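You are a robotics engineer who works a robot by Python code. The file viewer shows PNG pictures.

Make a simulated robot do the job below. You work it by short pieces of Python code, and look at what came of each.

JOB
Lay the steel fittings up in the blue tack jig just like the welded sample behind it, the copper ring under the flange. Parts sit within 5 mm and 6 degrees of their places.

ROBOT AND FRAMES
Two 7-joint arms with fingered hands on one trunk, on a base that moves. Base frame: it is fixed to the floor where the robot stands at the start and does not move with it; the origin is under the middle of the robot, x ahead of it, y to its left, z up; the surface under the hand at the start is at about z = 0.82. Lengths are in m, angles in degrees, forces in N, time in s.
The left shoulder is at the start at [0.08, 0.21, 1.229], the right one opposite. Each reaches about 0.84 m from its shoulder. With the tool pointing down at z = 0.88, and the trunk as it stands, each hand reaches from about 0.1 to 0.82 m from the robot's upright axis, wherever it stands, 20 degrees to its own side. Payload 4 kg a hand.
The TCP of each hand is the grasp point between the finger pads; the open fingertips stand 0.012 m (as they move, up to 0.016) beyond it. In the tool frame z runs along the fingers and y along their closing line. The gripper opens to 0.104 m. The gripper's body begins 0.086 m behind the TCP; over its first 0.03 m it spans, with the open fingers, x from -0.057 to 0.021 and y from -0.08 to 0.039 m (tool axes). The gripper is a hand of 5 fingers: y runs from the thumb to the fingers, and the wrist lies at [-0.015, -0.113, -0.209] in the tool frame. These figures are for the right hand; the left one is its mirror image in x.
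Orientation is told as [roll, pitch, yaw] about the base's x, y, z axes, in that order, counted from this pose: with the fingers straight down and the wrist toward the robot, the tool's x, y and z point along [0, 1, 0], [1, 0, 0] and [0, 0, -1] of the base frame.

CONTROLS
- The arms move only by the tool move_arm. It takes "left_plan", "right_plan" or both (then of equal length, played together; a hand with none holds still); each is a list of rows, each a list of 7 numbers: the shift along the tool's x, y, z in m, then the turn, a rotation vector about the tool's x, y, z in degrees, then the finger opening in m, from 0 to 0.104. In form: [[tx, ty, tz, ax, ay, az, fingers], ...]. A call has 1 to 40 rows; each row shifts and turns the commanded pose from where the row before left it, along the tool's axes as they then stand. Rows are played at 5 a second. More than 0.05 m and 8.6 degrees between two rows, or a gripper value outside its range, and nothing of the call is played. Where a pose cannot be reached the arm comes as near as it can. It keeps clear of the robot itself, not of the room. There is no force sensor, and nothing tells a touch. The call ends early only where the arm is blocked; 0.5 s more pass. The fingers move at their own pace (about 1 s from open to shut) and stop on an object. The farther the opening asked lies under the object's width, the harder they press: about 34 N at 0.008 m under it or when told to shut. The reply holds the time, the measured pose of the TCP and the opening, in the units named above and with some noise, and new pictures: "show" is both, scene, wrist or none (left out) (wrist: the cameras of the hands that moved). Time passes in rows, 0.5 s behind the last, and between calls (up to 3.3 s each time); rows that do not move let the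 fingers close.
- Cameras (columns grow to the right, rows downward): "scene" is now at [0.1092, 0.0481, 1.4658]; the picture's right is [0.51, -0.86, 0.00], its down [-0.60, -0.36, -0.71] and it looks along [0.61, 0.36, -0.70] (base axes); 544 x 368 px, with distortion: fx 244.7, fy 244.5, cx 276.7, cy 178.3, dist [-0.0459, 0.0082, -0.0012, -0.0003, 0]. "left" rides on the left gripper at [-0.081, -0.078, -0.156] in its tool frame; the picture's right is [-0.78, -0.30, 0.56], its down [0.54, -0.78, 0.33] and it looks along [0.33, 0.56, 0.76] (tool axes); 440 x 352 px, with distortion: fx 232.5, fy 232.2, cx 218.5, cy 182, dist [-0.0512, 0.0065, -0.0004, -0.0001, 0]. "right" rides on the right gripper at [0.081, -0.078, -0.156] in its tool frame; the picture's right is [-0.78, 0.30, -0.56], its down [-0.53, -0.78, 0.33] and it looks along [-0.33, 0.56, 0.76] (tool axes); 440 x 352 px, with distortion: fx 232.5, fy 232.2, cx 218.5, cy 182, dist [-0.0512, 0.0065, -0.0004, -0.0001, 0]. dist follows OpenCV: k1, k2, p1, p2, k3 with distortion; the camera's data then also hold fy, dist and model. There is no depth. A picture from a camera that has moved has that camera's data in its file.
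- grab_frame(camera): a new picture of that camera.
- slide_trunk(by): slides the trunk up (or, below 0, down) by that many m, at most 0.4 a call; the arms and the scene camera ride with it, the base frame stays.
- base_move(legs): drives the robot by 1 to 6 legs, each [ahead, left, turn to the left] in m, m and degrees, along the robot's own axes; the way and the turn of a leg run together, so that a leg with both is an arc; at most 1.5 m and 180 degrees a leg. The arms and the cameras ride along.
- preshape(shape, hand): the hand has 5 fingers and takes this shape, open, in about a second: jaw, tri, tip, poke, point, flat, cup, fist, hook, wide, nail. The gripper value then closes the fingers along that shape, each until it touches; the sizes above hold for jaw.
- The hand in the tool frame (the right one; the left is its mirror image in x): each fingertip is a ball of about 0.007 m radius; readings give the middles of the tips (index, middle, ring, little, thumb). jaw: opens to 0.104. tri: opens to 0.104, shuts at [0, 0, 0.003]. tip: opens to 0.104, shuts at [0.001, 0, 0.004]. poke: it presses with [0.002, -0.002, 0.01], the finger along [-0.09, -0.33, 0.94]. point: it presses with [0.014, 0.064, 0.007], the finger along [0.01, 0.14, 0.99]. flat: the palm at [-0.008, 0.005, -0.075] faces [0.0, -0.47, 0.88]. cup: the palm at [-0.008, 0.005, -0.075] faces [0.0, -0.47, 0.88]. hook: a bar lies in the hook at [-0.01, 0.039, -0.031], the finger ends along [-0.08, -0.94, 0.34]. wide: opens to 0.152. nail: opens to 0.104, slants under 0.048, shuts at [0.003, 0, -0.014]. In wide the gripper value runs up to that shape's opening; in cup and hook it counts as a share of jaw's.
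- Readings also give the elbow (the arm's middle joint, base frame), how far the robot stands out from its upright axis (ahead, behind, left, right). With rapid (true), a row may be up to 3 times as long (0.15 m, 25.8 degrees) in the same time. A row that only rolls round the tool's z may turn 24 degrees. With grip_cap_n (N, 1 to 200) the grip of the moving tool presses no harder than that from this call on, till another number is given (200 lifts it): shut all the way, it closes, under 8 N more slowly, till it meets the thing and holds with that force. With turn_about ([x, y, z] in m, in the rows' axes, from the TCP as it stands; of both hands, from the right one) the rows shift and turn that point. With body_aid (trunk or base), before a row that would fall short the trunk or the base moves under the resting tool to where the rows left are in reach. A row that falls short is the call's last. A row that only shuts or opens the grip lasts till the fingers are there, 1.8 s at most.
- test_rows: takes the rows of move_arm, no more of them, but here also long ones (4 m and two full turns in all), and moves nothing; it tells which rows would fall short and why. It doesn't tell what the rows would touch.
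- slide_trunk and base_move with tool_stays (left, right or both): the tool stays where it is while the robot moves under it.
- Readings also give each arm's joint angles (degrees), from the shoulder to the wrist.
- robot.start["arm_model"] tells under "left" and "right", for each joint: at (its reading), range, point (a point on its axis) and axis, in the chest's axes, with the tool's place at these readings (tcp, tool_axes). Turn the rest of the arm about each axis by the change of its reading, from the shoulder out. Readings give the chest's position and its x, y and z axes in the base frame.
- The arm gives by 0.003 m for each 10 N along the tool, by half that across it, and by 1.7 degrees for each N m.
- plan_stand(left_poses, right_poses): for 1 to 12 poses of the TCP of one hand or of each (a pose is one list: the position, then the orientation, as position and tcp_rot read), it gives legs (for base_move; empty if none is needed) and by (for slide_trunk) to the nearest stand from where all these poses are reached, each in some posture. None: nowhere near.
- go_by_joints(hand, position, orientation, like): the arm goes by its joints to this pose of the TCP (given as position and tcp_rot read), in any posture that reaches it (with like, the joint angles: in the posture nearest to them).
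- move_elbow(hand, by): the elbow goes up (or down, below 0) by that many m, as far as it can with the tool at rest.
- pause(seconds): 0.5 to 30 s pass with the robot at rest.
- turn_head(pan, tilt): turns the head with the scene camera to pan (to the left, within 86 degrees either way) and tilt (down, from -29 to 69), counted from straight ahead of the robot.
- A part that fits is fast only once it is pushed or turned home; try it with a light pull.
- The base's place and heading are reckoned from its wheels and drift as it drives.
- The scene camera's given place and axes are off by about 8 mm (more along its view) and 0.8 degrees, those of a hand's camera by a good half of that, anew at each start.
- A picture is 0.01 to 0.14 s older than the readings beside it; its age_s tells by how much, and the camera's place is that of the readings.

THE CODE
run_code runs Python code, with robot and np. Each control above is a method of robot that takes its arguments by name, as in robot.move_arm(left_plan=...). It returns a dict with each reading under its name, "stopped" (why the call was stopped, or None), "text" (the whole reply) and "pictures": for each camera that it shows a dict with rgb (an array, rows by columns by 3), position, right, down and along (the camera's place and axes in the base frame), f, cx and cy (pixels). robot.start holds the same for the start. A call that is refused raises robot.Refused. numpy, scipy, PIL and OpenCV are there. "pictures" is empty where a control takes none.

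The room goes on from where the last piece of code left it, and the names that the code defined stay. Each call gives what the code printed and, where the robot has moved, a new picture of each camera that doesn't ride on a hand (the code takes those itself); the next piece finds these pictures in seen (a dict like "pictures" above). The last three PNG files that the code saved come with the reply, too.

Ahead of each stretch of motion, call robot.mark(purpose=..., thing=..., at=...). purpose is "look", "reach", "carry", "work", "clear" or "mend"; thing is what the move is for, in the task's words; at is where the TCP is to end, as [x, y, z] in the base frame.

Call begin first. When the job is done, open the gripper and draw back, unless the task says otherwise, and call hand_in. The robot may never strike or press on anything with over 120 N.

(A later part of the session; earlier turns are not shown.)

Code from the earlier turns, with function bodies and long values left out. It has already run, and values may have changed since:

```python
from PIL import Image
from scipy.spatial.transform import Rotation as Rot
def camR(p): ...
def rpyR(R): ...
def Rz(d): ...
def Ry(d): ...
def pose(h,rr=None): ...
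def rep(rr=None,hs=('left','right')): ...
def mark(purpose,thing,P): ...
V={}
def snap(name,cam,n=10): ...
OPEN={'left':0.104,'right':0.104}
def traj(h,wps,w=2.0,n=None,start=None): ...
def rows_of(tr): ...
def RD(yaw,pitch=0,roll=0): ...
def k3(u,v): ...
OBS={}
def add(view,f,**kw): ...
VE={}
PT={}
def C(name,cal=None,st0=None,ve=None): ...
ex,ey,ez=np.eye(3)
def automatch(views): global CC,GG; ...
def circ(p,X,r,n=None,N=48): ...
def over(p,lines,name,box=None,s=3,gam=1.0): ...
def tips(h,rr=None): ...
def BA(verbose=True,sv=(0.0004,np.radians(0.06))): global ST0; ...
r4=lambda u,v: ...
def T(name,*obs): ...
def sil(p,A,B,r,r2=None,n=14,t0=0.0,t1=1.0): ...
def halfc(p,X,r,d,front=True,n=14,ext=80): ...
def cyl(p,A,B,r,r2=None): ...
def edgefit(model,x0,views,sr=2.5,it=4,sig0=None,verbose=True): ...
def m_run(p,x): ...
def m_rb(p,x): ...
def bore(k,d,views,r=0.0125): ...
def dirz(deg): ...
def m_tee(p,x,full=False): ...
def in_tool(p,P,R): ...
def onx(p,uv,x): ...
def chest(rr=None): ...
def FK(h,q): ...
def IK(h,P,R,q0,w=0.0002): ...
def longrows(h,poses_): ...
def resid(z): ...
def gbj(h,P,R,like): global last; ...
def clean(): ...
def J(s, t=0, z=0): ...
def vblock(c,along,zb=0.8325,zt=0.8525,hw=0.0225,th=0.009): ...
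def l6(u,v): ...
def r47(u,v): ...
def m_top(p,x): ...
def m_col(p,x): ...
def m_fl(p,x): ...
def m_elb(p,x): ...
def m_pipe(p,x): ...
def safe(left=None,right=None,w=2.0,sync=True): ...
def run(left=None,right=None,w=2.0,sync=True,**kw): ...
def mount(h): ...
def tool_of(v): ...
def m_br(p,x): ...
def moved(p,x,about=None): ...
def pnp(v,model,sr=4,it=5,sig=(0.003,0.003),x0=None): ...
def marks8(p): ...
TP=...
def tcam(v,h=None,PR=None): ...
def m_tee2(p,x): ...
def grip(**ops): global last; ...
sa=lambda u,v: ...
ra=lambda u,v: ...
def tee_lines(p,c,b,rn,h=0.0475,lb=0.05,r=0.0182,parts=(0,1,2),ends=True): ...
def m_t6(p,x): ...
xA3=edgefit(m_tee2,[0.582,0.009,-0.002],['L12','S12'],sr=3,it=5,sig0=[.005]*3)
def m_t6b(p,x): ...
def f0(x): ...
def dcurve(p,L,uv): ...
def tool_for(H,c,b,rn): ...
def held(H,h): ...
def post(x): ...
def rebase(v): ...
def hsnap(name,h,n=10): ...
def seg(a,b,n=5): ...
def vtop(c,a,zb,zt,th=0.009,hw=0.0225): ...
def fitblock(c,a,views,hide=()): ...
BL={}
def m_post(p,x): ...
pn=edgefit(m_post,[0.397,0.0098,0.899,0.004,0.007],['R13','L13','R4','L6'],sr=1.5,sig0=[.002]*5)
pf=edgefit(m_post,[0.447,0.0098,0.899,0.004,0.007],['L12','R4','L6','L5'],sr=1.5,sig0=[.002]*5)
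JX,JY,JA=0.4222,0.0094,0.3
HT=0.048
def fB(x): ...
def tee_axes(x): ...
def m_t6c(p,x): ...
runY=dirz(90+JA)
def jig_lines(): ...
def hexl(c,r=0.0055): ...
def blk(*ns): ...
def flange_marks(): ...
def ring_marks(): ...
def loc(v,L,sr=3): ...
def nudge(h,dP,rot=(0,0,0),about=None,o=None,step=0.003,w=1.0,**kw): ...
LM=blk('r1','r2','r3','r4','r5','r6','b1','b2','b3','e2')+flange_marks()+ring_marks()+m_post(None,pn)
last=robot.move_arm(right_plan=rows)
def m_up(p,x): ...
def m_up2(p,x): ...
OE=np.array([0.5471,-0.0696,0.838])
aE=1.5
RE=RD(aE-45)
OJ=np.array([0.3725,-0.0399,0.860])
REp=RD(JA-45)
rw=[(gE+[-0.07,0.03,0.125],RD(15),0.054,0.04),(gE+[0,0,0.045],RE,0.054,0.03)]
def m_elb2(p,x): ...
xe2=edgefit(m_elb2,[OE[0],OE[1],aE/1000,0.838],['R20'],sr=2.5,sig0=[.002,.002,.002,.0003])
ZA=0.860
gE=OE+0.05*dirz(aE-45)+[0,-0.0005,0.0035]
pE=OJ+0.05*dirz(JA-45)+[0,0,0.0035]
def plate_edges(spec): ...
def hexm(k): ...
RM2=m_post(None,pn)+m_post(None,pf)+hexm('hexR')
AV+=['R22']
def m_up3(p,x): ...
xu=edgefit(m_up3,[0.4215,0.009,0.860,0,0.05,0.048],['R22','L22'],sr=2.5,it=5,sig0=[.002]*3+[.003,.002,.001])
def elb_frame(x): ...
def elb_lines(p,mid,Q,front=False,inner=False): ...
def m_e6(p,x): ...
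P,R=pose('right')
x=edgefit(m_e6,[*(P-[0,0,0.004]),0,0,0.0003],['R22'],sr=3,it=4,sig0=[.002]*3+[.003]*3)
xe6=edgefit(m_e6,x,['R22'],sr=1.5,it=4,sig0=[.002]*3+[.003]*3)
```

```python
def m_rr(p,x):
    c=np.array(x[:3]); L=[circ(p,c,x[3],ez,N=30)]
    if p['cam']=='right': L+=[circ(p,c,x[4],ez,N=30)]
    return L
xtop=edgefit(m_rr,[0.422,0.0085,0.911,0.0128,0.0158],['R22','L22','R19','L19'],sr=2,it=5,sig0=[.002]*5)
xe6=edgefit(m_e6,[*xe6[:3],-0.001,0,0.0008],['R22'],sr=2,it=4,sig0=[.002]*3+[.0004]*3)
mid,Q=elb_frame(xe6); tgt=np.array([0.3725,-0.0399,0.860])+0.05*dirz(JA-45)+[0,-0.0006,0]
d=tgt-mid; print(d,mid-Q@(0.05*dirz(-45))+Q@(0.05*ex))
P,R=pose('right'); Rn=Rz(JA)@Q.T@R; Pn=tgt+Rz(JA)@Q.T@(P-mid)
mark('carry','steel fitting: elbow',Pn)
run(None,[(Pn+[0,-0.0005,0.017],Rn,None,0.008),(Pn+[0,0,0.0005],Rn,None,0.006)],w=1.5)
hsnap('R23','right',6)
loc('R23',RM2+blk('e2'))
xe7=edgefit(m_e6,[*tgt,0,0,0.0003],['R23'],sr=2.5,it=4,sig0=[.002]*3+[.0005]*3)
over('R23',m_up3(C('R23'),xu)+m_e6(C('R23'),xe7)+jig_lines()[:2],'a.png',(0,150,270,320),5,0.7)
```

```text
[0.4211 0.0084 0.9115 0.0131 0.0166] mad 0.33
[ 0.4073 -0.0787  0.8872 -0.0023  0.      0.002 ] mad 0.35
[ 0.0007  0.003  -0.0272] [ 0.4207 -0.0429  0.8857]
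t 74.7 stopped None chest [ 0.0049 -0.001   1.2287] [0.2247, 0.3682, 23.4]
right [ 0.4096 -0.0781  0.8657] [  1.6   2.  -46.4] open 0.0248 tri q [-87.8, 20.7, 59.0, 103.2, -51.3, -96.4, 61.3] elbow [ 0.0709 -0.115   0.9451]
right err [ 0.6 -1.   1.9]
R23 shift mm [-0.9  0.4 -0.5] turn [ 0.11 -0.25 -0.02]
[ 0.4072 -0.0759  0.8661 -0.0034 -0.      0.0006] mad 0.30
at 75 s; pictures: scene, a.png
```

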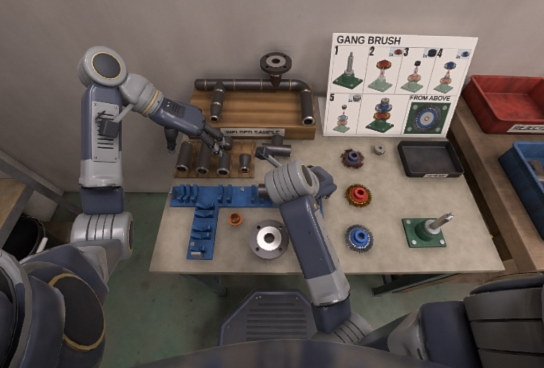

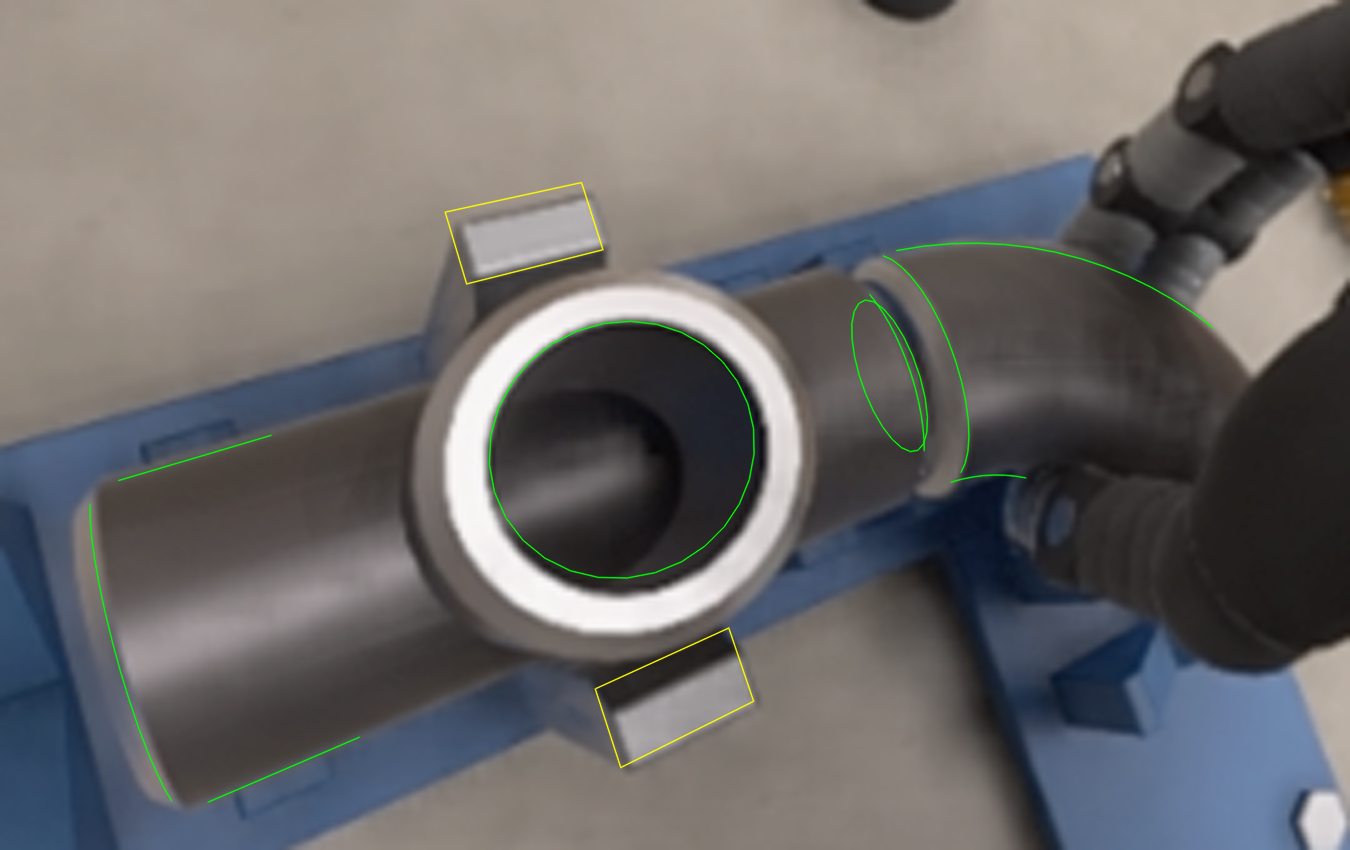

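```python
def release(h,o0,o1,up=0.04,dz0=0.0,shift=(0,0,0),n=4):
    global last
    P,R=pose(h); sh=np.array(shift,float)
    seq=[(P+[0,0,dz0*(i+1)/n]+sh*(i+1)/n,R,o0+(o1-o0)*(i+1)/n) for i in range(n)]
    seq+=[(P+sh+[0,0,dz0+(up-dz0)*f],R,o1) for f in(0.1,0.4,0.8,1.0)]
    last=robot.move_arm(**{h+'_plan':rows_of(((P,R),seq))}); OPEN[h]=o1; rep(hs=[h])
def rel_then(h,o0,o1,wps,dz0=0.0,shift=(0,0,0),n=4,other=None,delay=0,w=2.0):
    """open on the spot, then flow on through waypoints; the other hand may follow its own after a delay"""
    global last
    P,R=pose(h); sh=np.array(shift,float)
    seq=[(P+[0,0,dz0*(i+1)/n]+sh*(i+1)/n,R,o0+(o1-o0)*(i+1)/n) for i in range(n)]; OPEN[h]=o1
    seq+=traj(h,wps,w,start=(seq[-1][0],R))[1]; pl={h+'_plan':rows_of(((P,R),seq))}
    if other:
        g='left' if h=='right' else 'right'; pl[g+'_plan']=[[0,0,0,0,0,0,OPEN[g]]]*delay+rows_of(traj(g,other,w))
    N=max(map(len,pl.values()))
    for k in pl: pl[k]+=[[0,0,0,0,0,0,pl[k][-1][6]]]*(N-len(pl[k]))
    t=robot.test_rows(**{k:v[:40] for k,v in pl.items()})['text']
    if 'every row is in reach' not in t: OPEN[h]=o0; raise RuntimeError(t)
    for i in range(0,N,40):
        last=robot.move_arm(**{k:v[i:i+40] for k,v in pl.items()})
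        if last['stopped']: break
    for k in pl: OPEN[k[:-5]]=pl[k][-1][6]
    rep(hs=[k[:-5] for k in pl])
xA4=edgefit(m_tee2,xA3,['L12','R22','R13','R20'],sr=2.5,it=5,sig0=[.003]*3)
cA=np.array([xA4[0],xA4[1],0.838]); aA=xA4[2]*1000
RA=RD(aA-90); gA=cA+[0,0,0.0095]
P,R=pose('right')
mark('clear','steel fitting: elbow',(0.42,-0.19,0.975))
rel_then('right',0.022,0.05,[(P+[0.002,-0.002,0.05],None,None,0.016),((0.42,-0.19,0.975),RD(70),0.05,0.04)],other=[(gA+[-0.02,0.03,0.10],RA,0.104,0.03),(gA+[0,0,0.05],RA,0.104,0.02)],delay=12)
hsnap('R24','right',8); hsnap('L24','left',8); snap('S24','scene')
xA5=edgefit(m_tee2,xA4,['L24'],sr=2.5,it=5,sig0=[.003]*3); print(last['left_fingertips'])
over('L24',m_tee2(C('L24'),xA5),'a.png',s=3,gam=0.7); over('R24',jig_lines()[:2],'b.png',s=3,gam=0.7)
```

```text
[ 0.579   0.0068 -0.0052] mad 0.45
t 81.8 stopped None chest [ 0.0053 -0.0043  1.229 ] [0.2247, 0.3682, 23.4]
right [ 0.4188 -0.1884  0.9717] [-0.   0.1 70. ] open 0.0491 tri q [33.6, 30.0, -22.0, 106.9, 54.8, -115.6, -50.1] elbow [ 0.1903 -0.2934  0.9601]
left [0.5793 0.0085 0.8974] [ -0.1   0.1 -95.2] open 0.096 tri q [4.9, 60.3, -42.2, 43.5, 71.0, -83.5, -73.2] elbow [0.3326 0.2414 1.0658]
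[ 0.5782  0.0094 -0.0046] mad 0.36
[[-0.0093, 0.0583, 0.0029], [0.0082, 0.0589, 0.0029], [0.024, -0.0076, -0.0546], [0.0356, -0.0078, -0.0617], [0.0001, -0.0597, 0.0019]]
at 82 s; pictures: scene, a.png, b.png
```

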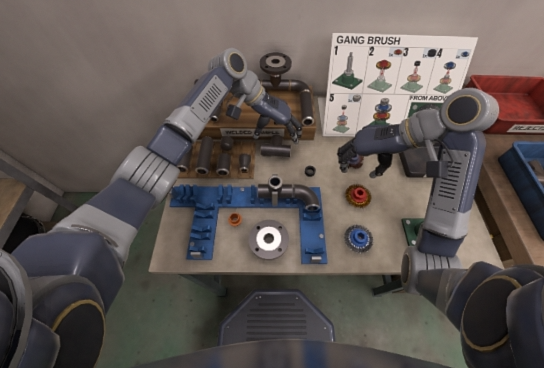

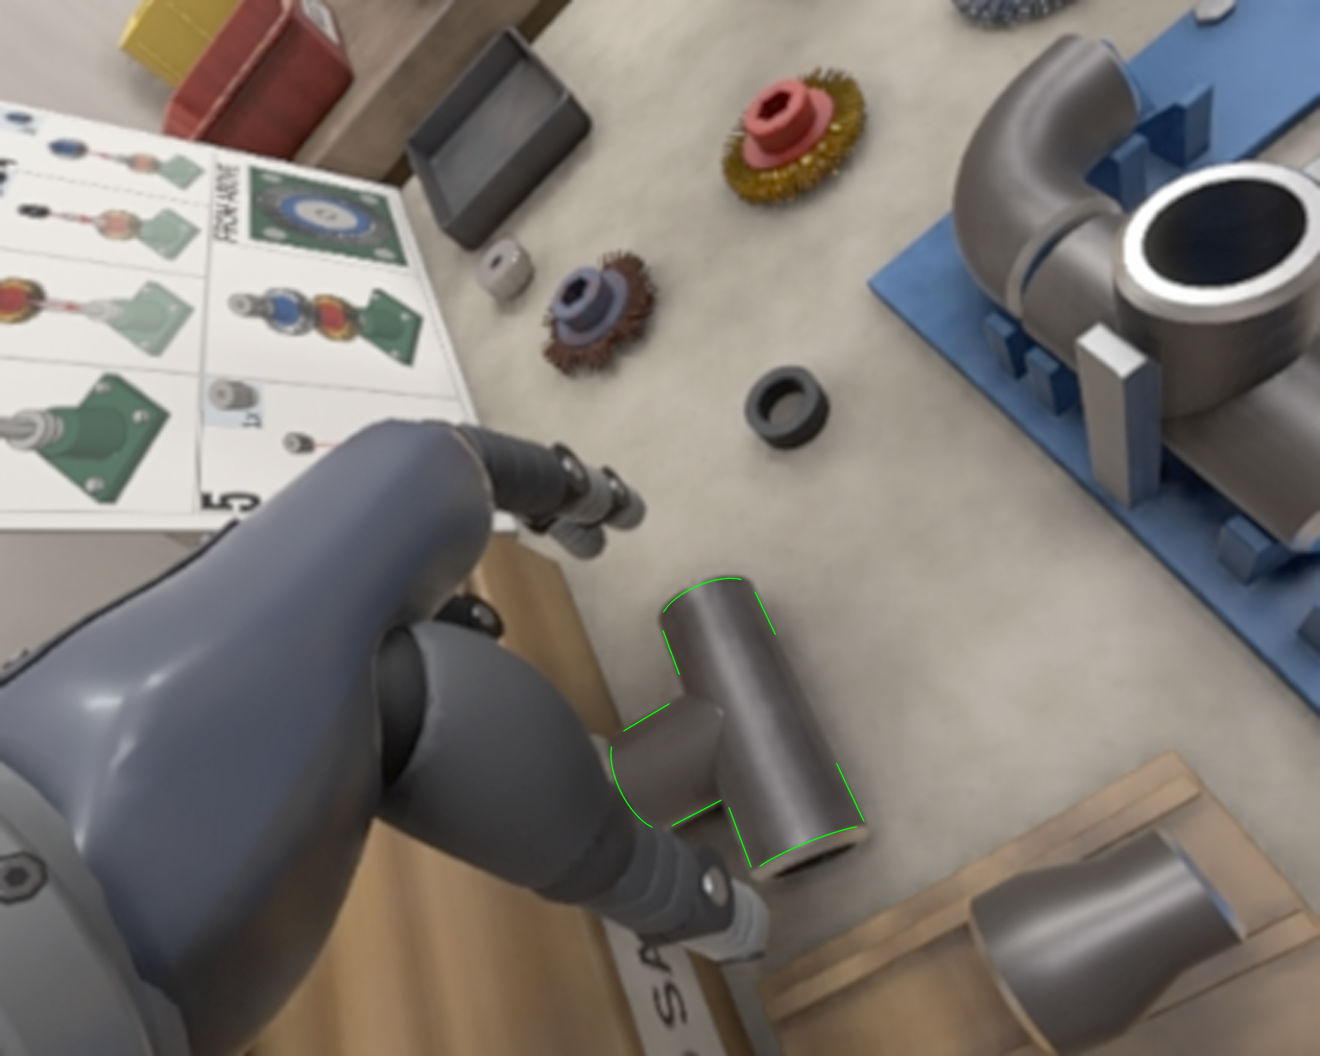

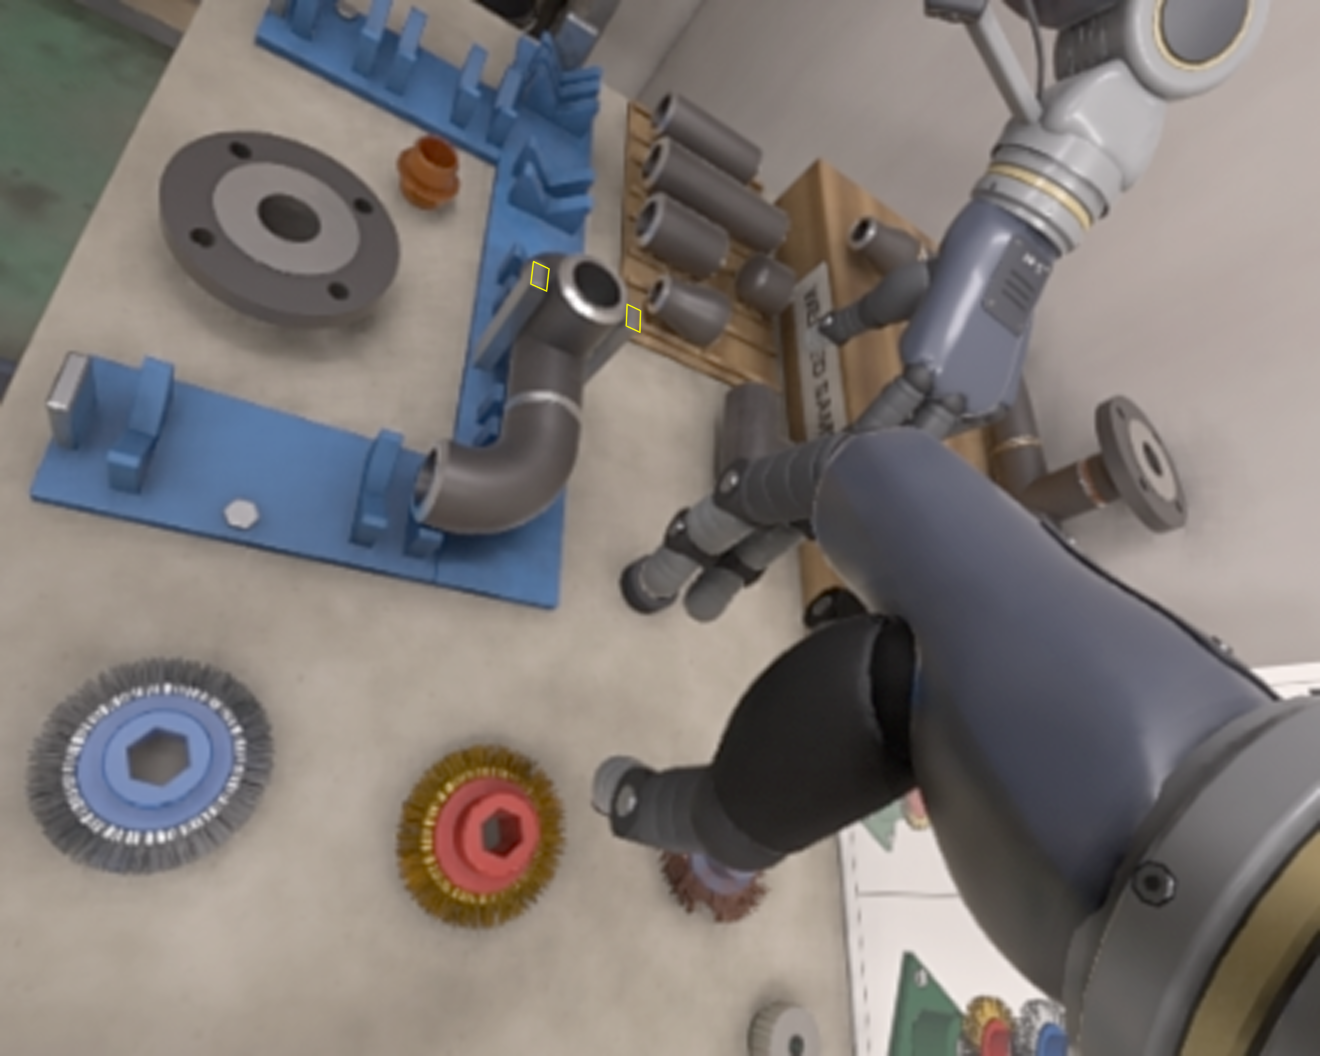

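```python
cA=np.array([0.5786,0.0088,0.838]); aA=-5.0; bA=dirz(aA)
RA=Rz(aA)@Ry(-24)@RD(-90); gA=cA+0.035*bA+[0,0,0.0015]-0.0033*RA[:,2]
HA=(RA.T@(cA-gA),RA.T@bA,RA.T@np.cross(ez,bA))
pA=np.array([0.4212,0.1975,ZA]); bJ=dirz(180+JA)
Pp,Rp=tool_for(HA,pA,bJ,np.cross(ez,bJ)); print(gA,Pp,rpyR(Rp))
seq=[(gA+[-0.01,0,0.04],RA),(gA,RA),(gA+[-0.04,0,0.10],RA),((0.50,0.09,0.96),Rz(62)@RA),((0.44,0.15,0.96),Rz(124)@RA),(Pp+[0,0,0.07],Rp),(Pp,Rp)]
print(robot.test_rows(left_plan=longrows('left',seq))['text'])
q=np.array(last['left_joint angles'])
for P_,R_ in seq:
    q,e=IK('left',P_,R_,q); print(np.round(q),round(e,4),FK('left',q)[2])
```

```text
[0.6121 0.0059 0.8425] [0.3875 0.1973 0.8645] [24.   0.  90.3]
every row is in reach
left fingertips at the last pose, as now bent (base frame): [[0.485, 0.758, 0.858], [0.471, 0.752, 0.865], [0.505, 0.695, 0.925], [0.499, 0.692, 0.936], [0.526, 0.646, 0.863]]
[ 13.  47. -45.  64.  60. -67. -80.] 0.0 [0.2833 0.2656 1.0139]
[ 11.  46. -44.  56.  62. -62. -87.] 0.0 [0.2823 0.2572 1.0108]
[ 16.  48. -45.  77.  58. -75. -71.] 0.0 [0.2822 0.2765 1.0164]
[ 14.  28. -43. 110.  -0. -91.  -8.] 0.0 [0.2036 0.2476 0.9576]
[ -39.   27.   11.  102.  -54. -113.   21.] 0.0 [0.1746 0.1258 0.9538]
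[ -58.   50.   65.   87.  -92. -113.   52.] 0.0 [0.1881 0.0051 1.0294]
[ -60.   44.   70.   81.  -84. -108.   62.] 0.0 [0.1709 0.0177 1.01  ]
at 84 s; pictures: scene
```

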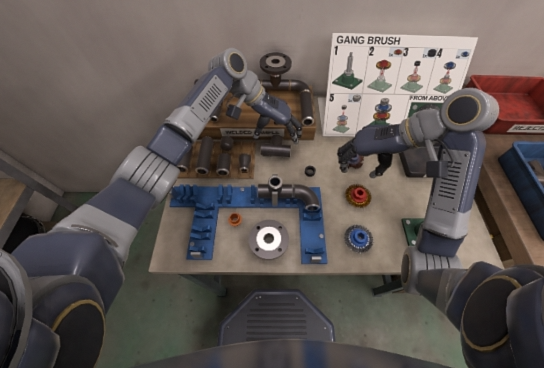

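```python
RA=Rz(aA)@Ry(-19)@RD(-90); gA=cA+0.0372*bA+[0,0,0.0015]-0.0033*RA[:,2]
mark('mend','steel fitting: tee for the side branch (grip anew)',gA)
run([(gA-0.04*RA[:,2]+[0.002,0,0],RA,0.054,0.015),(gA,RA,0.054,0.011)],None,w=1.5)
hsnap('L25','left',6)
xA6=edgefit(m_tee2,xA5,['L25'],sr=2.5,it=5,sig0=[.003]*3)
c=np.array([xA6[0],xA6[1],0.838]); b=dirz(xA6[2]*1000)
print([np.round([(X-c)@b,(X-c)@np.cross(ez,b),(X-c)[2]],4) for X in tips('left')[[0,1,4]]])
over('L25',m_tee2(C('L25'),xA6),'a.png',(120,120,340,330),5,0.7)
```

```text
t 86.2 stopped None chest [ 0.0045 -0.0013  1.2288] [0.2247, 0.3682, 23.4]
left [0.6135 0.0043 0.845 ] [ 19.1  -0.4 -94.9] open 0.0533 tri q [7.9, 50.1, -42.9, 50.1, 64.4, -64.7, -85.1] elbow [0.297  0.2499 1.0259]
left err [-1.1 -1.3  2.4]
[ 0.5796  0.0081 -0.0045] mad 0.32
[array([ 0.0279, -0.0351,  0.0004]), array([ 0.0439, -0.0336,  0.0057]), array([0.0348, 0.0332, 0.0043])]
at 86 s; pictures: scene, a.png
```

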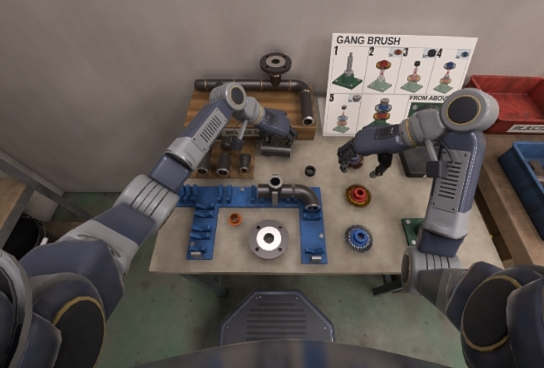

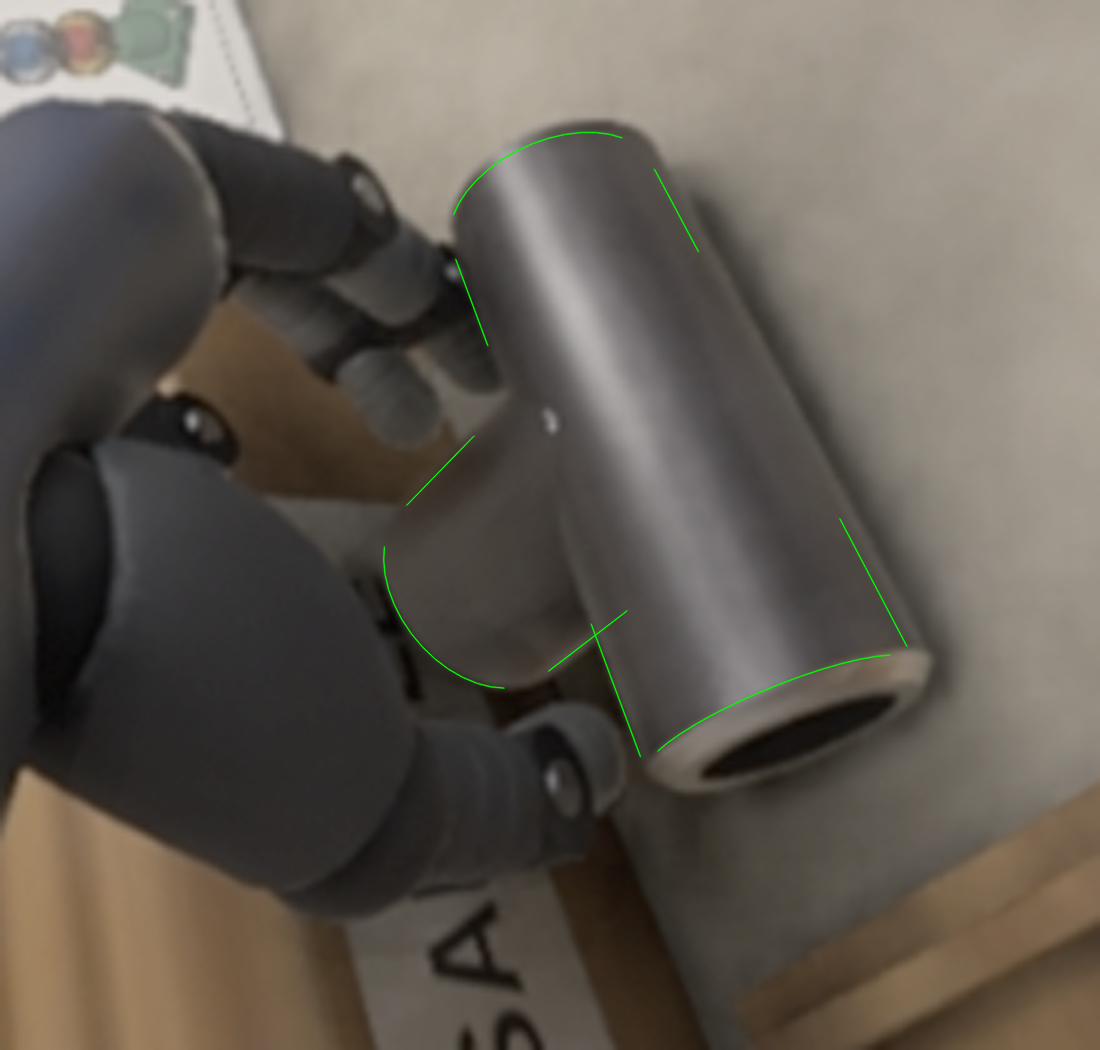

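```python
nudge('left',np.array([0.001,0.0008,-0.003]),o=0.042,step=0.003)
grip(left=0.016)
hsnap('L26','left',4)
P,R=pose('left')
run([(P+[-0.004,0,0.012],None,None,0.005),(P+[-0.02,0,0.035],None,None,0.01)],None,w=1.5); print(last['left_fingertips'])
hsnap('L27','left',4)
Image.fromarray(np.hstack([over(v,[],None,(150,120,330,310),4,0.7) for v in('L26','L27')])).save('a.png')
```

```text
t 87.6 stopped None chest [ 0.0024 -0.002   1.2299] [0.2247, 0.3682, 23.4]
left [0.6136 0.0036 0.8445] [ 19.5  -0.6 -95.1] open 0.0424 tri q [8.0, 49.7, -42.7, 50.1, 64.5, -64.3, -85.8] elbow [0.2953 0.2536 1.027 ]
t 88.7 stopped None chest [ 0.0026 -0.0023  1.2299] [0.2247, 0.3682, 23.3]
left [0.614  0.0034 0.8429] [ 19.3  -0.3 -95.3] open 0.0283 tri q [7.8, 49.9, -42.8, 49.7, 64.5, -64.4, -85.9] elbow [0.2958 0.2514 1.0213]
[[-0.0083  0.0235  0.0045]
 [ 0.0085  0.0238  0.0033]
 [ 0.0002 -0.0235  0.0026]]
t 90.5 stopped None chest [ 0.0053 -0.0029  1.2293] [0.2247, 0.3682, 23.4]
left [0.5959 0.0046 0.8749] [ 19.   -0.2 -94.8] open 0.0266 tri q [11.1, 48.4, -43.7, 60.7, 61.3, -69.4, -78.3] elbow [0.288  0.2634 1.0195]
left err [ 2.   1.2 -3. ]
[[-0.0083, 0.0235, 0.0045], [0.0081, 0.0243, 0.0028], [0.0248, -0.0039, -0.066], [0.0369, -0.0062, -0.0713], [0.0002, -0.0235, 0.0026]]
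at 90 s; pictures: scene, a.png
```

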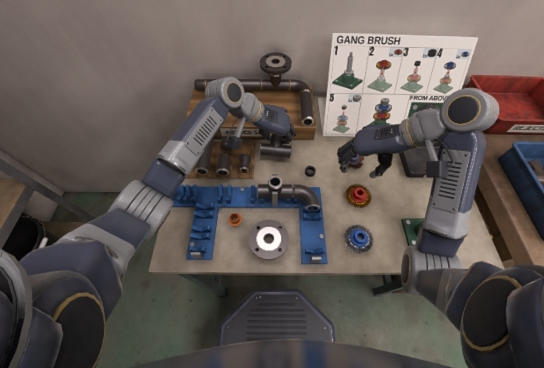

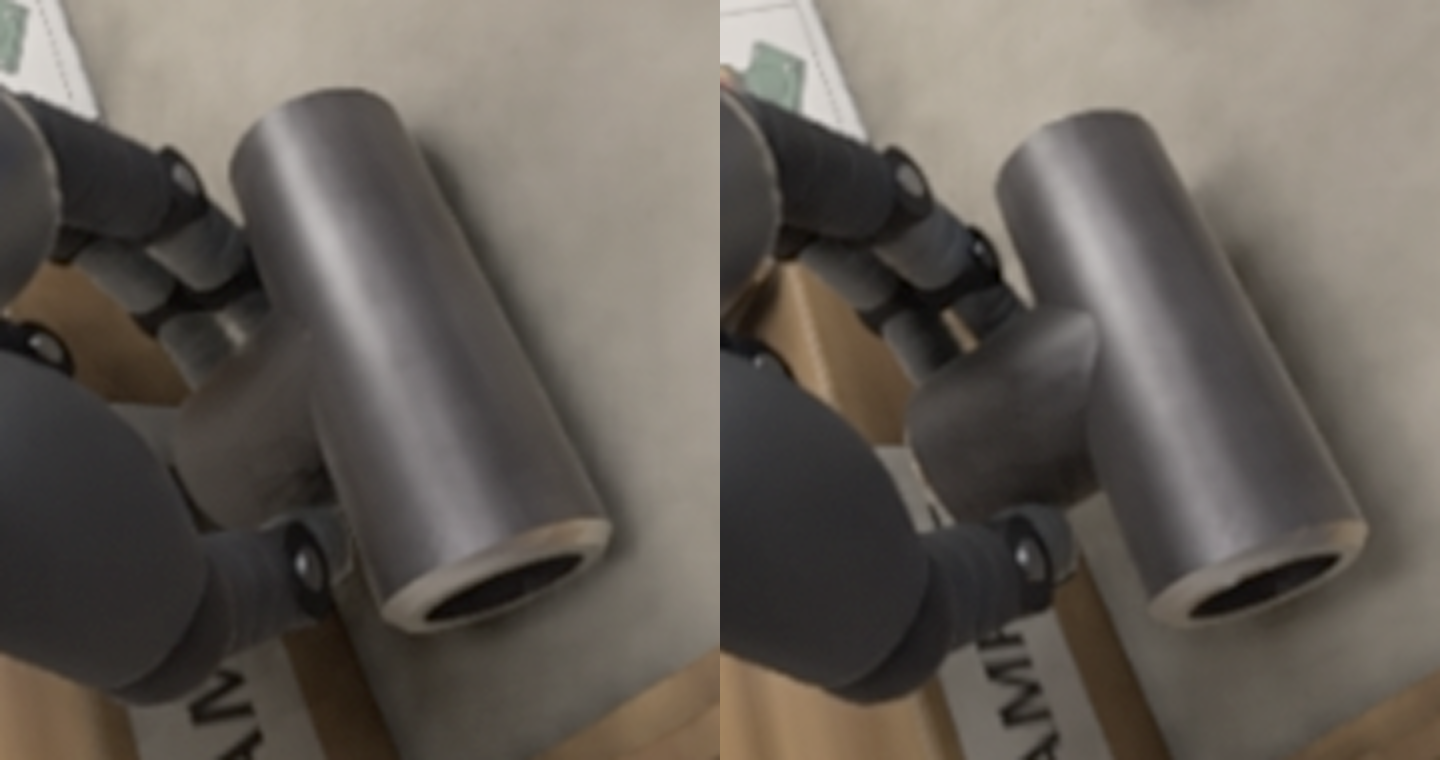

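```python
def tA_axes(x):
    Q=Rot.from_euler('ZYX',[x[3]*1000,x[4]*1000,x[5]*1000],degrees=True).as_matrix(); return np.array(x[:3]),Q[:,0],Q[:,1]
def m_tA(p,x):
    c,b,rn=tA_axes(x); d=rn*np.sign(rn@(p['position']-c)); r=0.0186
    a=sil(p,c-0.042*d,c+0.042*d,r,n=21); a.sort(key=lambda l:np.mean((l-c)@b))
    L=[a[0],a[1][:5],a[1][-5:],halfc(p,c-0.045*d,r,d,ext=60),halfc(p,c+0.045*d,r,d,ext=70),circ(p,c+HT*d,0.013,d,N=20)]
    L+=sil(p,c+0.030*b,c+0.044*b,r,n=5)[:]+[halfc(p,c+0.047*b,r,b,ext=50,n=10)]
    return L
hsnap('L28','left',6); print(np.abs(V['L28']['rgb'].astype(int)-V['L27']['rgb'])[120:310,150:330].mean())
P,R=pose('left'); res=[]
for el in (15,22,30,38):
    b=bA*np.cos(np.radians(el))+ez*np.sin(np.radians(el)); c=P+0.0035*R[:,2]-0.036*b
    res.append(edgefit(m_tA,[*c,aA/1000,-el/1000,0],['L28'],sr=3,it=6,sig0=[.002]*3+[.003,.006,.003]))
xa=res[1]
over('L28',m_tA(C('L28'),xa),'a.png',(150,120,330,310),6,0.7)
```

```text
0.6904873294346978
[ 0.5621  0.007   0.8577 -0.0054 -0.0182  0.0002] mad 0.18
[ 0.5622  0.007   0.8577 -0.0055 -0.0186  0.0002] mad 0.18
[ 0.5622  0.007   0.8577 -0.0055 -0.0185  0.0002] mad 0.18
[ 0.5641  0.0073  0.8556 -0.0081 -0.0225 -0.0066] mad 0.47
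at 90 s; pictures: a.png
```

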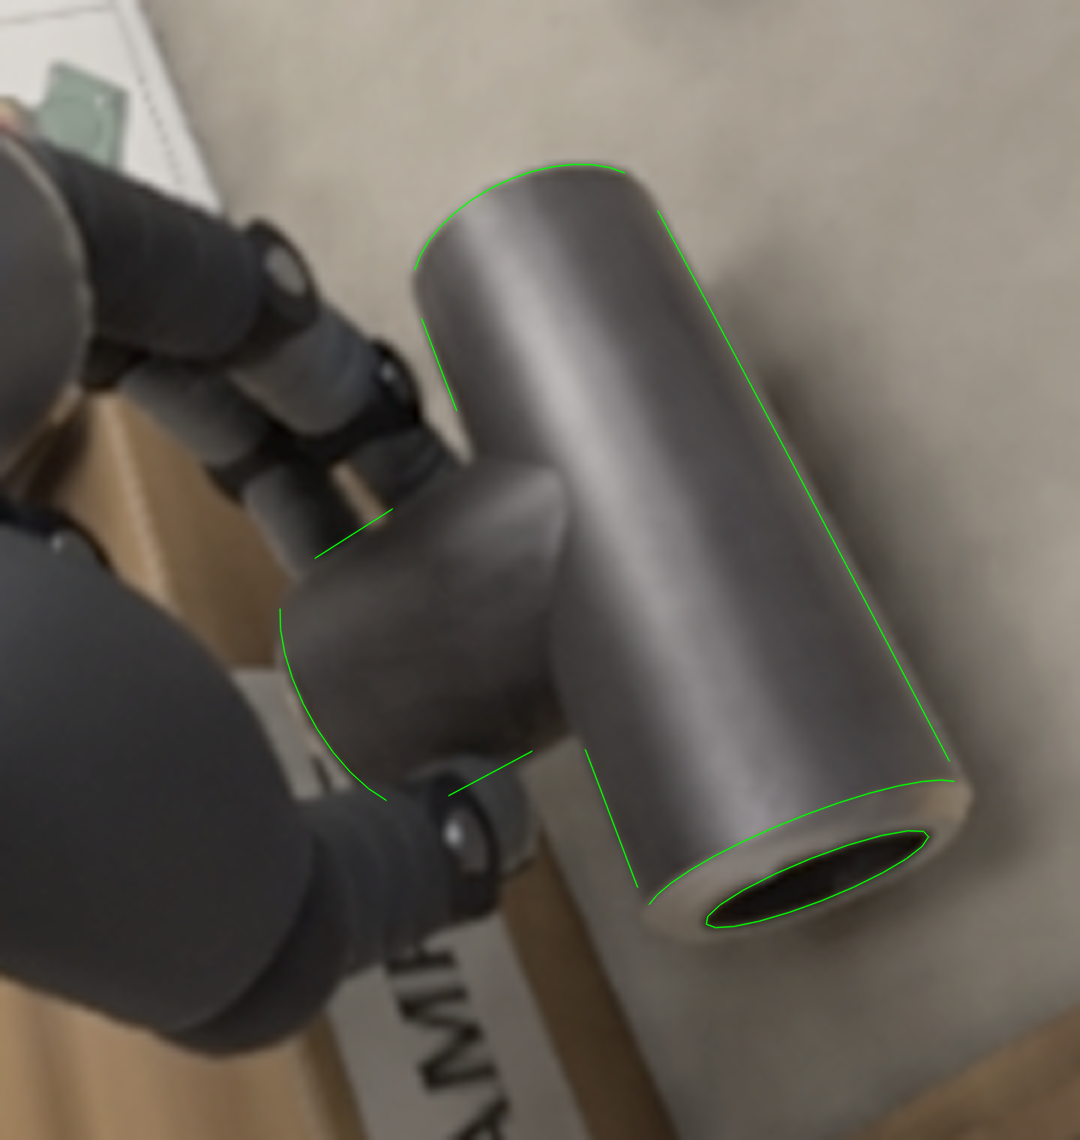

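```python
P,R=pose('left'); c,b,rn=tA_axes(xa); HA=(R.T@(c-P),R.T@b,R.T@rn); print(HA)
def teeA_pose(dz,el):
    b=bJ*np.cos(np.radians(el))+ez*np.sin(np.radians(el)); return tool_for(HA,pA+[0,0,dz],b,np.cross(ez,bJ))
Ph,Rh=teeA_pose(0.025,16)
lw=[(P+[-0.03,0.005,0.075],Rz(10)@R,None,0.02),((0.51,0.09,0.965),Rz(70)@R,None,0.03),((0.44,0.16,0.955),Rz(135)@R,None,0.03),(Ph+[0,0,0.035],Rh,None,0.03),(Ph,Rh,None,0.014)]
mark('carry','steel fitting: tee for the side branch',teeA_pose(0,0)[0])
run(lw,None); print(last['left_fingertips'])
hsnap('L29','left',8); hsnap('R29','right',8)
over('L29',jig_lines()+m_tA(C('L29'),[*(held(HA,'left')[0]),(180+JA)/1000,-0.016,0]),'a.png',s=3,gam=0.7); over('R29',[],'b.png',(100,0,280,160),6,0.7)
```

```text
(array([-0.0376,  0.0004,  0.0052]), array([0.9999, 0.0122, 0.0077]), array([ 0.0122, -0.9999, -0.0028]))
t 96.9 stopped None chest [ 0.0042 -0.0019  1.2279] [0.2247, 0.3682, 23.4]
left [0.3879 0.1966 0.9009] [17.2 -0.4 90.6] open 0.0265 tri q [-64.4, 46.1, 70.0, 90.7, -86.6, -107.4, 60.7] elbow [0.1582 0.0089 1.0161]
left err [1.3 0.1 0.2]
[[-0.0083, 0.0235, 0.0045], [0.0083, 0.0233, 0.004], [0.0248, -0.0039, -0.066], [0.0369, -0.0062, -0.0713], [0.0002, -0.0235, 0.0026]]
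at 97 s; pictures: scene, a.png, b.png
```

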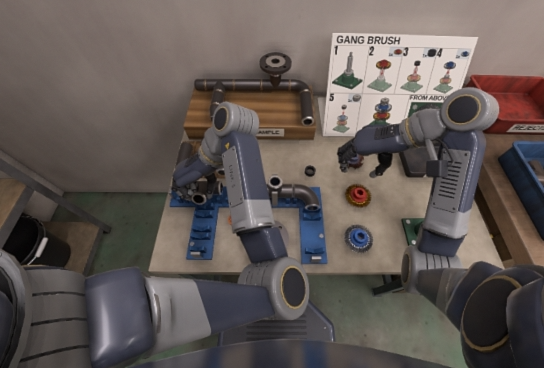

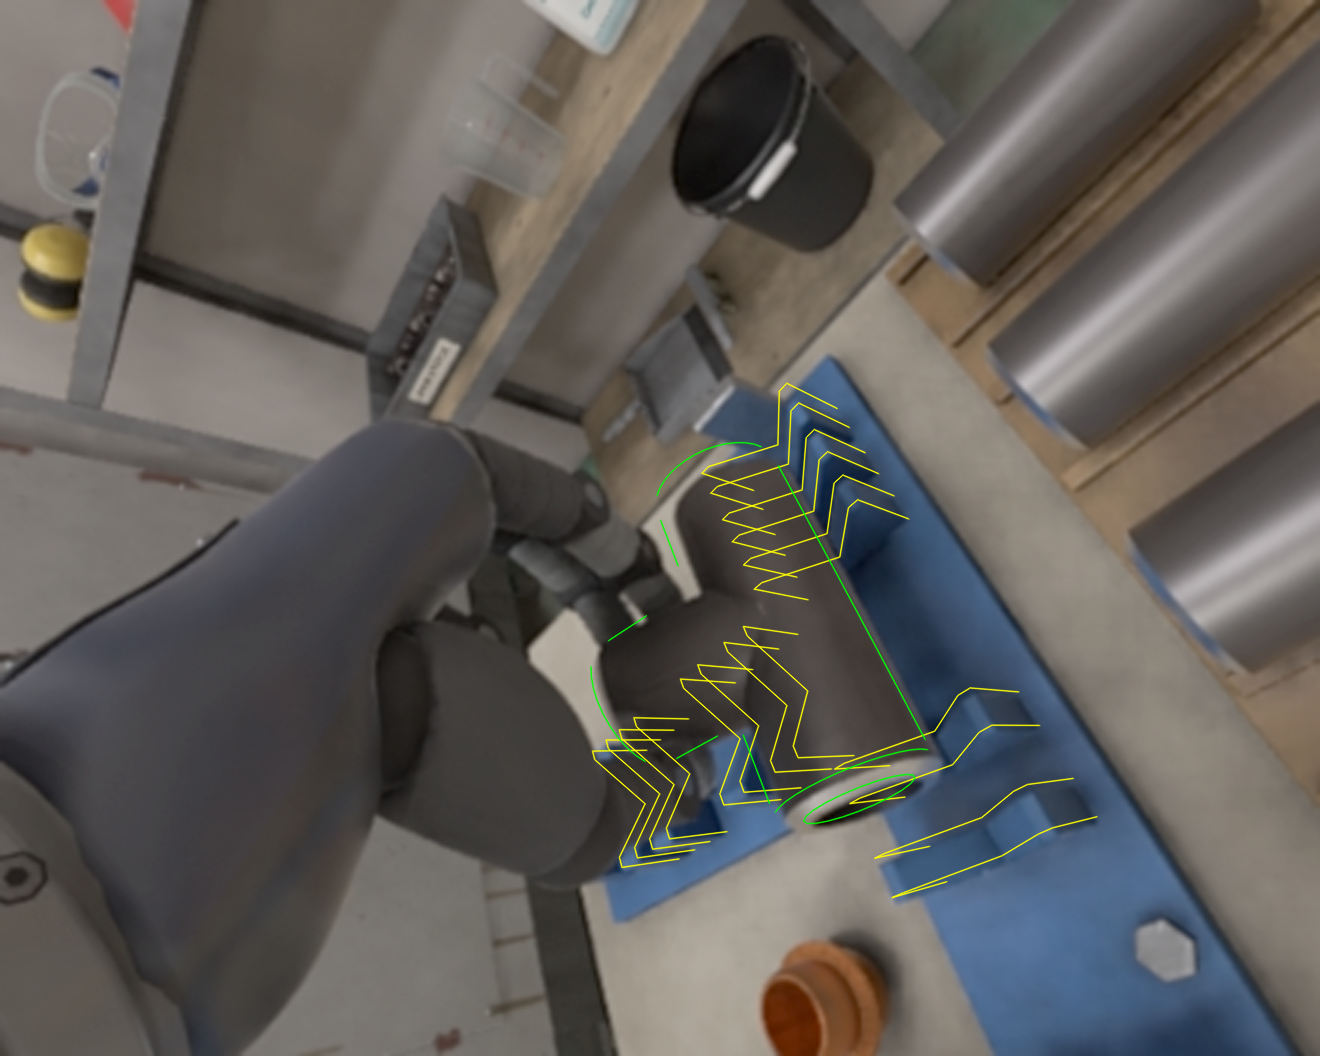

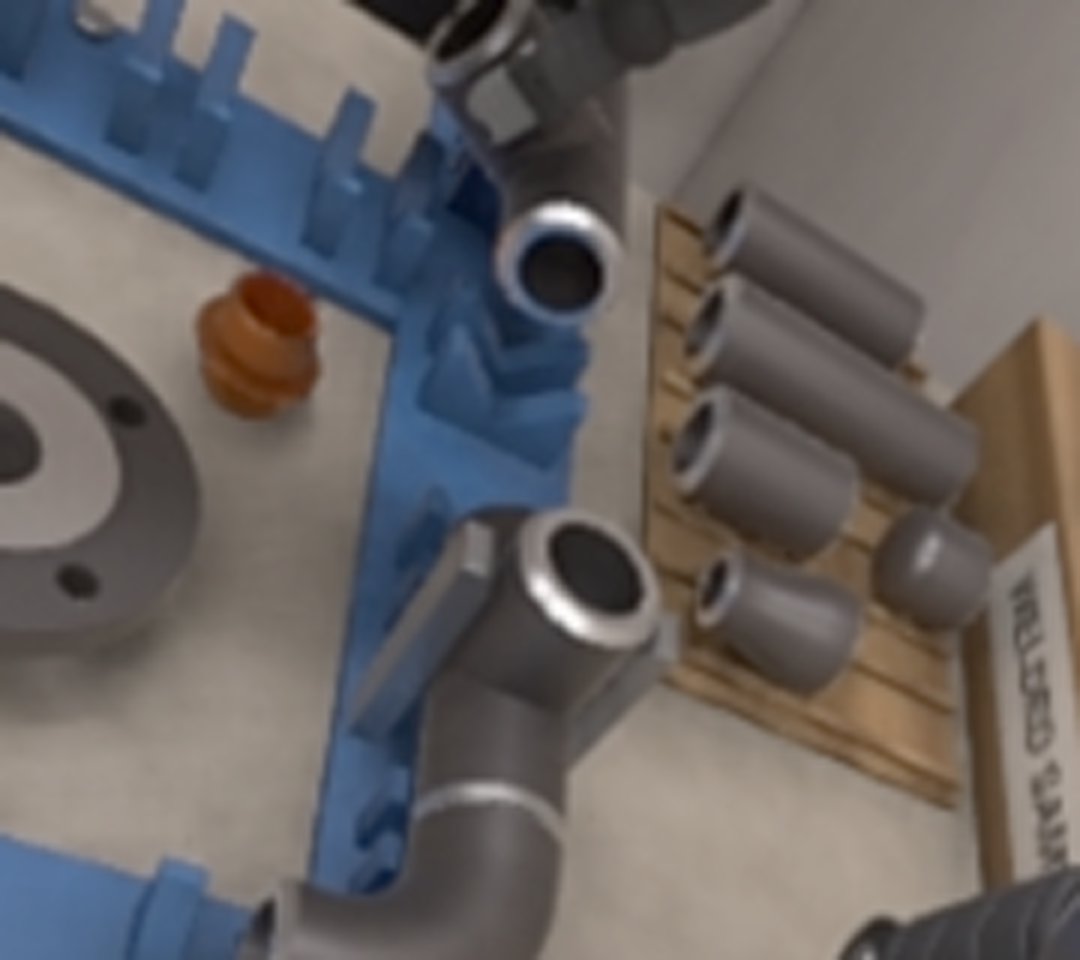

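```python
hsnap('L29','left',6); hsnap('R29','right',6)
def half_blk(n,side):
    x=BL[n]; a=ey if n[0]=='r' else ex; L=vtop(x[:2],a,x[2],x[3],x[4],x[5]); w=np.cross(ez,a)
    return [l for l in L if (l.mean(0)[:2]-x[:2])@w[:2]*side>0.002]
def edge(a,b,z=0.826): return [seg(np.array([*a,z]),np.array([*b,z]),8)]
loc('L29',blk('r5')+half_blk('r4',-1)+half_blk('r3',-1)+half_blk('r2',-1)+half_blk('r1',-1)+hexm('hexM')+ring_marks())
loc('R29',blk('r5','b2','b3','e2')+flange_marks()+ring_marks()+m_post(None,pn)+hexm('hexR'))
def m_tA2(p,x):
    if p['cam']=='left': return m_tA(p,x)
    c,b,rn=tA_axes(x); d=rn*np.sign(rn@(p['position']-c)); return [circ(p,c+HT*d,0.013,d,N=24)]
c,b,rn=held(HA,'left')
for el in(18,26,34):
    bb=bJ*np.cos(np.radians(el))+ez*np.sin(np.radians(el)); cc=c+0.037*b-0.037*bb
    x=edgefit(m_tA2,[*cc,(180+JA)/1000,-el/1000,0],['L29','R29'],sr=3,it=6,sig0=[.002]*3+[.003,.006,.003])
    if el==26: xa=x
Image.fromarray(np.hstack([over('L29',m_tA2(C('L29'),xa),None,(180,130,330,290),5,0.6),over('R29',m_tA2(C('R29'),xa),None,(150,0,230,80),10,0.6)])).save('a.png')
```

```text
L29 shift mm [0.6 1.6 0.1] turn [0.   0.18 0.12]
R29 shift mm [2.5 0.4 1.7] turn [-0.01  0.32  0.1 ]
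[ 0.4203  0.1983  0.8773  0.1794 -0.0266  0.0015] mad 0.33
[ 0.4203  0.1983  0.8773  0.1794 -0.0269  0.0015] mad 0.32
[ 0.4203  0.1983  0.8772  0.1794 -0.0274  0.0015] mad 0.32
at 97 s; pictures: a.png
```

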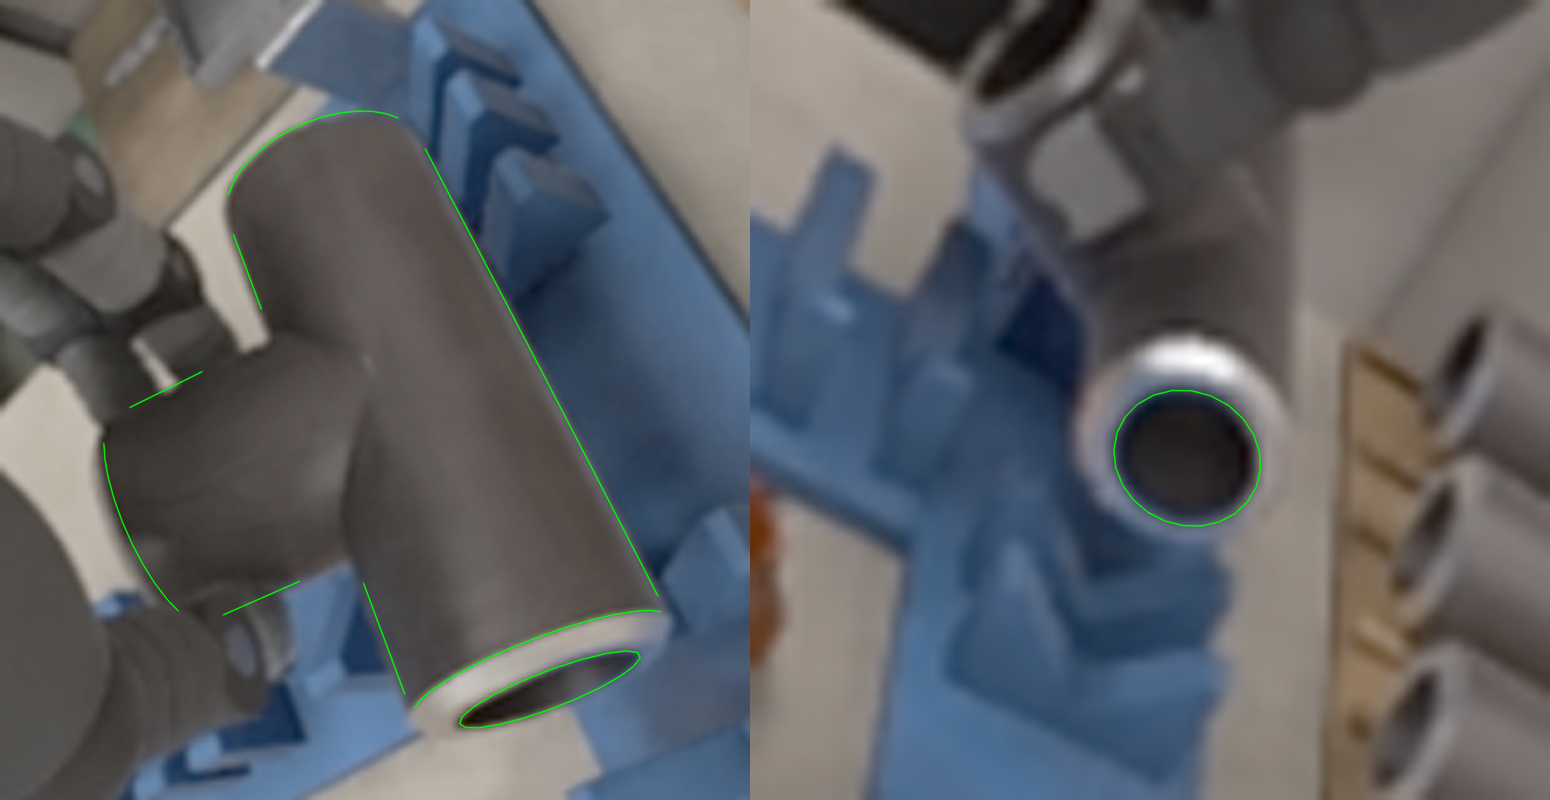

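```python
def true_tool(v):
    p=C(v); p0=C(v,ve={}); P,R=TP[v]; Q=camR(p)@camR(p0).T; return p['position']+Q@(P-p0['position']),Q@R
def to_cmd(v):
    Pt,Rt=true_tool(v); P,R=TP[v]
    return lambda X,Q:(X-Pt+P,Q@Rt.T@R)
Pt,Rt=true_tool('L29'); print(Pt,Pt-pose('left')[0]); cv_=to_cmd('L29')
c,b,rn=tA_axes(xa); HA=(Rt.T@(c-Pt),Rt.T@b,Rt.T@rn); print(HA)
pinch=Pt+0.0035*Rt[:,2]; sP=(pinch-c)@b; off=(pinch-c)@np.cross(b,rn); print(sP,off,(pinch-c)@rn)
P1,R1=teeA_pose(0.0,22)
def arc(el,tilt):
    R_=Rz(JA)@Ry(tilt)@RD(90); bb=bJ*np.cos(np.radians(el))+ez*np.sin(np.radians(el))
    return pA+sP*bb+((pinch-c)@rn)*np.cross(ez,bJ)-0.0035*R_[:,2],R_
print(P1,rpyR(R1),arc(22,12)[0],rpyR(arc(22,12)[1]))
lw=[(*cv_(P1,R1),None,0.006),(*cv_(*arc(12,6)),None,0.004),(*cv_(*arc(2.5,0)),None,0.003)]
run(lw,None,w=1.5)
hsnap('L30','left',6); hsnap('R30','right',6)
loc('R30',blk('r5','b2','b3','e2')+flange_marks()+ring_marks()+m_post(None,pn)+hexm('hexR'))
loc('L30',blk('r5')+half_blk('r4',-1)+half_blk('r3',-1)+half_blk('r2',-1)+half_blk('r1',-1)+hexm('hexM')+ring_marks())
xa2=edgefit(m_tA2,[*pA,(180+JA)/1000,-0.003,0],['L30','R30'],sr=3,it=6,sig0=[.002]*3+[.003,.006,.003])
Image.fromarray(np.hstack([over('L30',m_tA2(C('L30'),xa2),None,(180,130,330,290),5,0.6),over('R30',m_tA2(C('R30'),xa2),None,(145,0,225,80),10,0.6)])).save('a.png')
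```

```text
[0.388  0.198  0.9014] [0.0001 0.0014 0.0005]
(array([-0.038 , -0.0003,  0.0134]), array([ 0.9859,  0.0241, -0.1655]), array([ 0.0201, -0.9995, -0.0261]))
0.039138351535146526 0.0034514672486905167 0.0007711346059130001
[0.387  0.1965 0.8813] [12.4448 -1.7107 91.1007] [0.3856 0.1965 0.8781] [12.   0.  90.3]
t 99.2 stopped None chest [ 0.0035 -0.0022  1.2277] [0.2247, 0.3682, 23.4]
left [0.3814 0.1955 0.8685] [-1.3 -0.6 90.3] open 0.0256 tri q [-85.4, 40.7, 86.9, 103.0, -78.2, -91.8, 75.4] elbow [0.0759 0.0142 0.9995]
left err [-0.6  0.3  3.8]
R30 shift mm [1.9 0.8 1.1] turn [-0.06  0.24  0.14]
L30 shift mm [ 1.  -0.6  0.8] turn [0.55 0.02 0.18]
[ 0.4211  0.1966  0.8635  0.1786  0.0028 -0.0009] mad 0.33
at 99 s; pictures: scene, a.png
```

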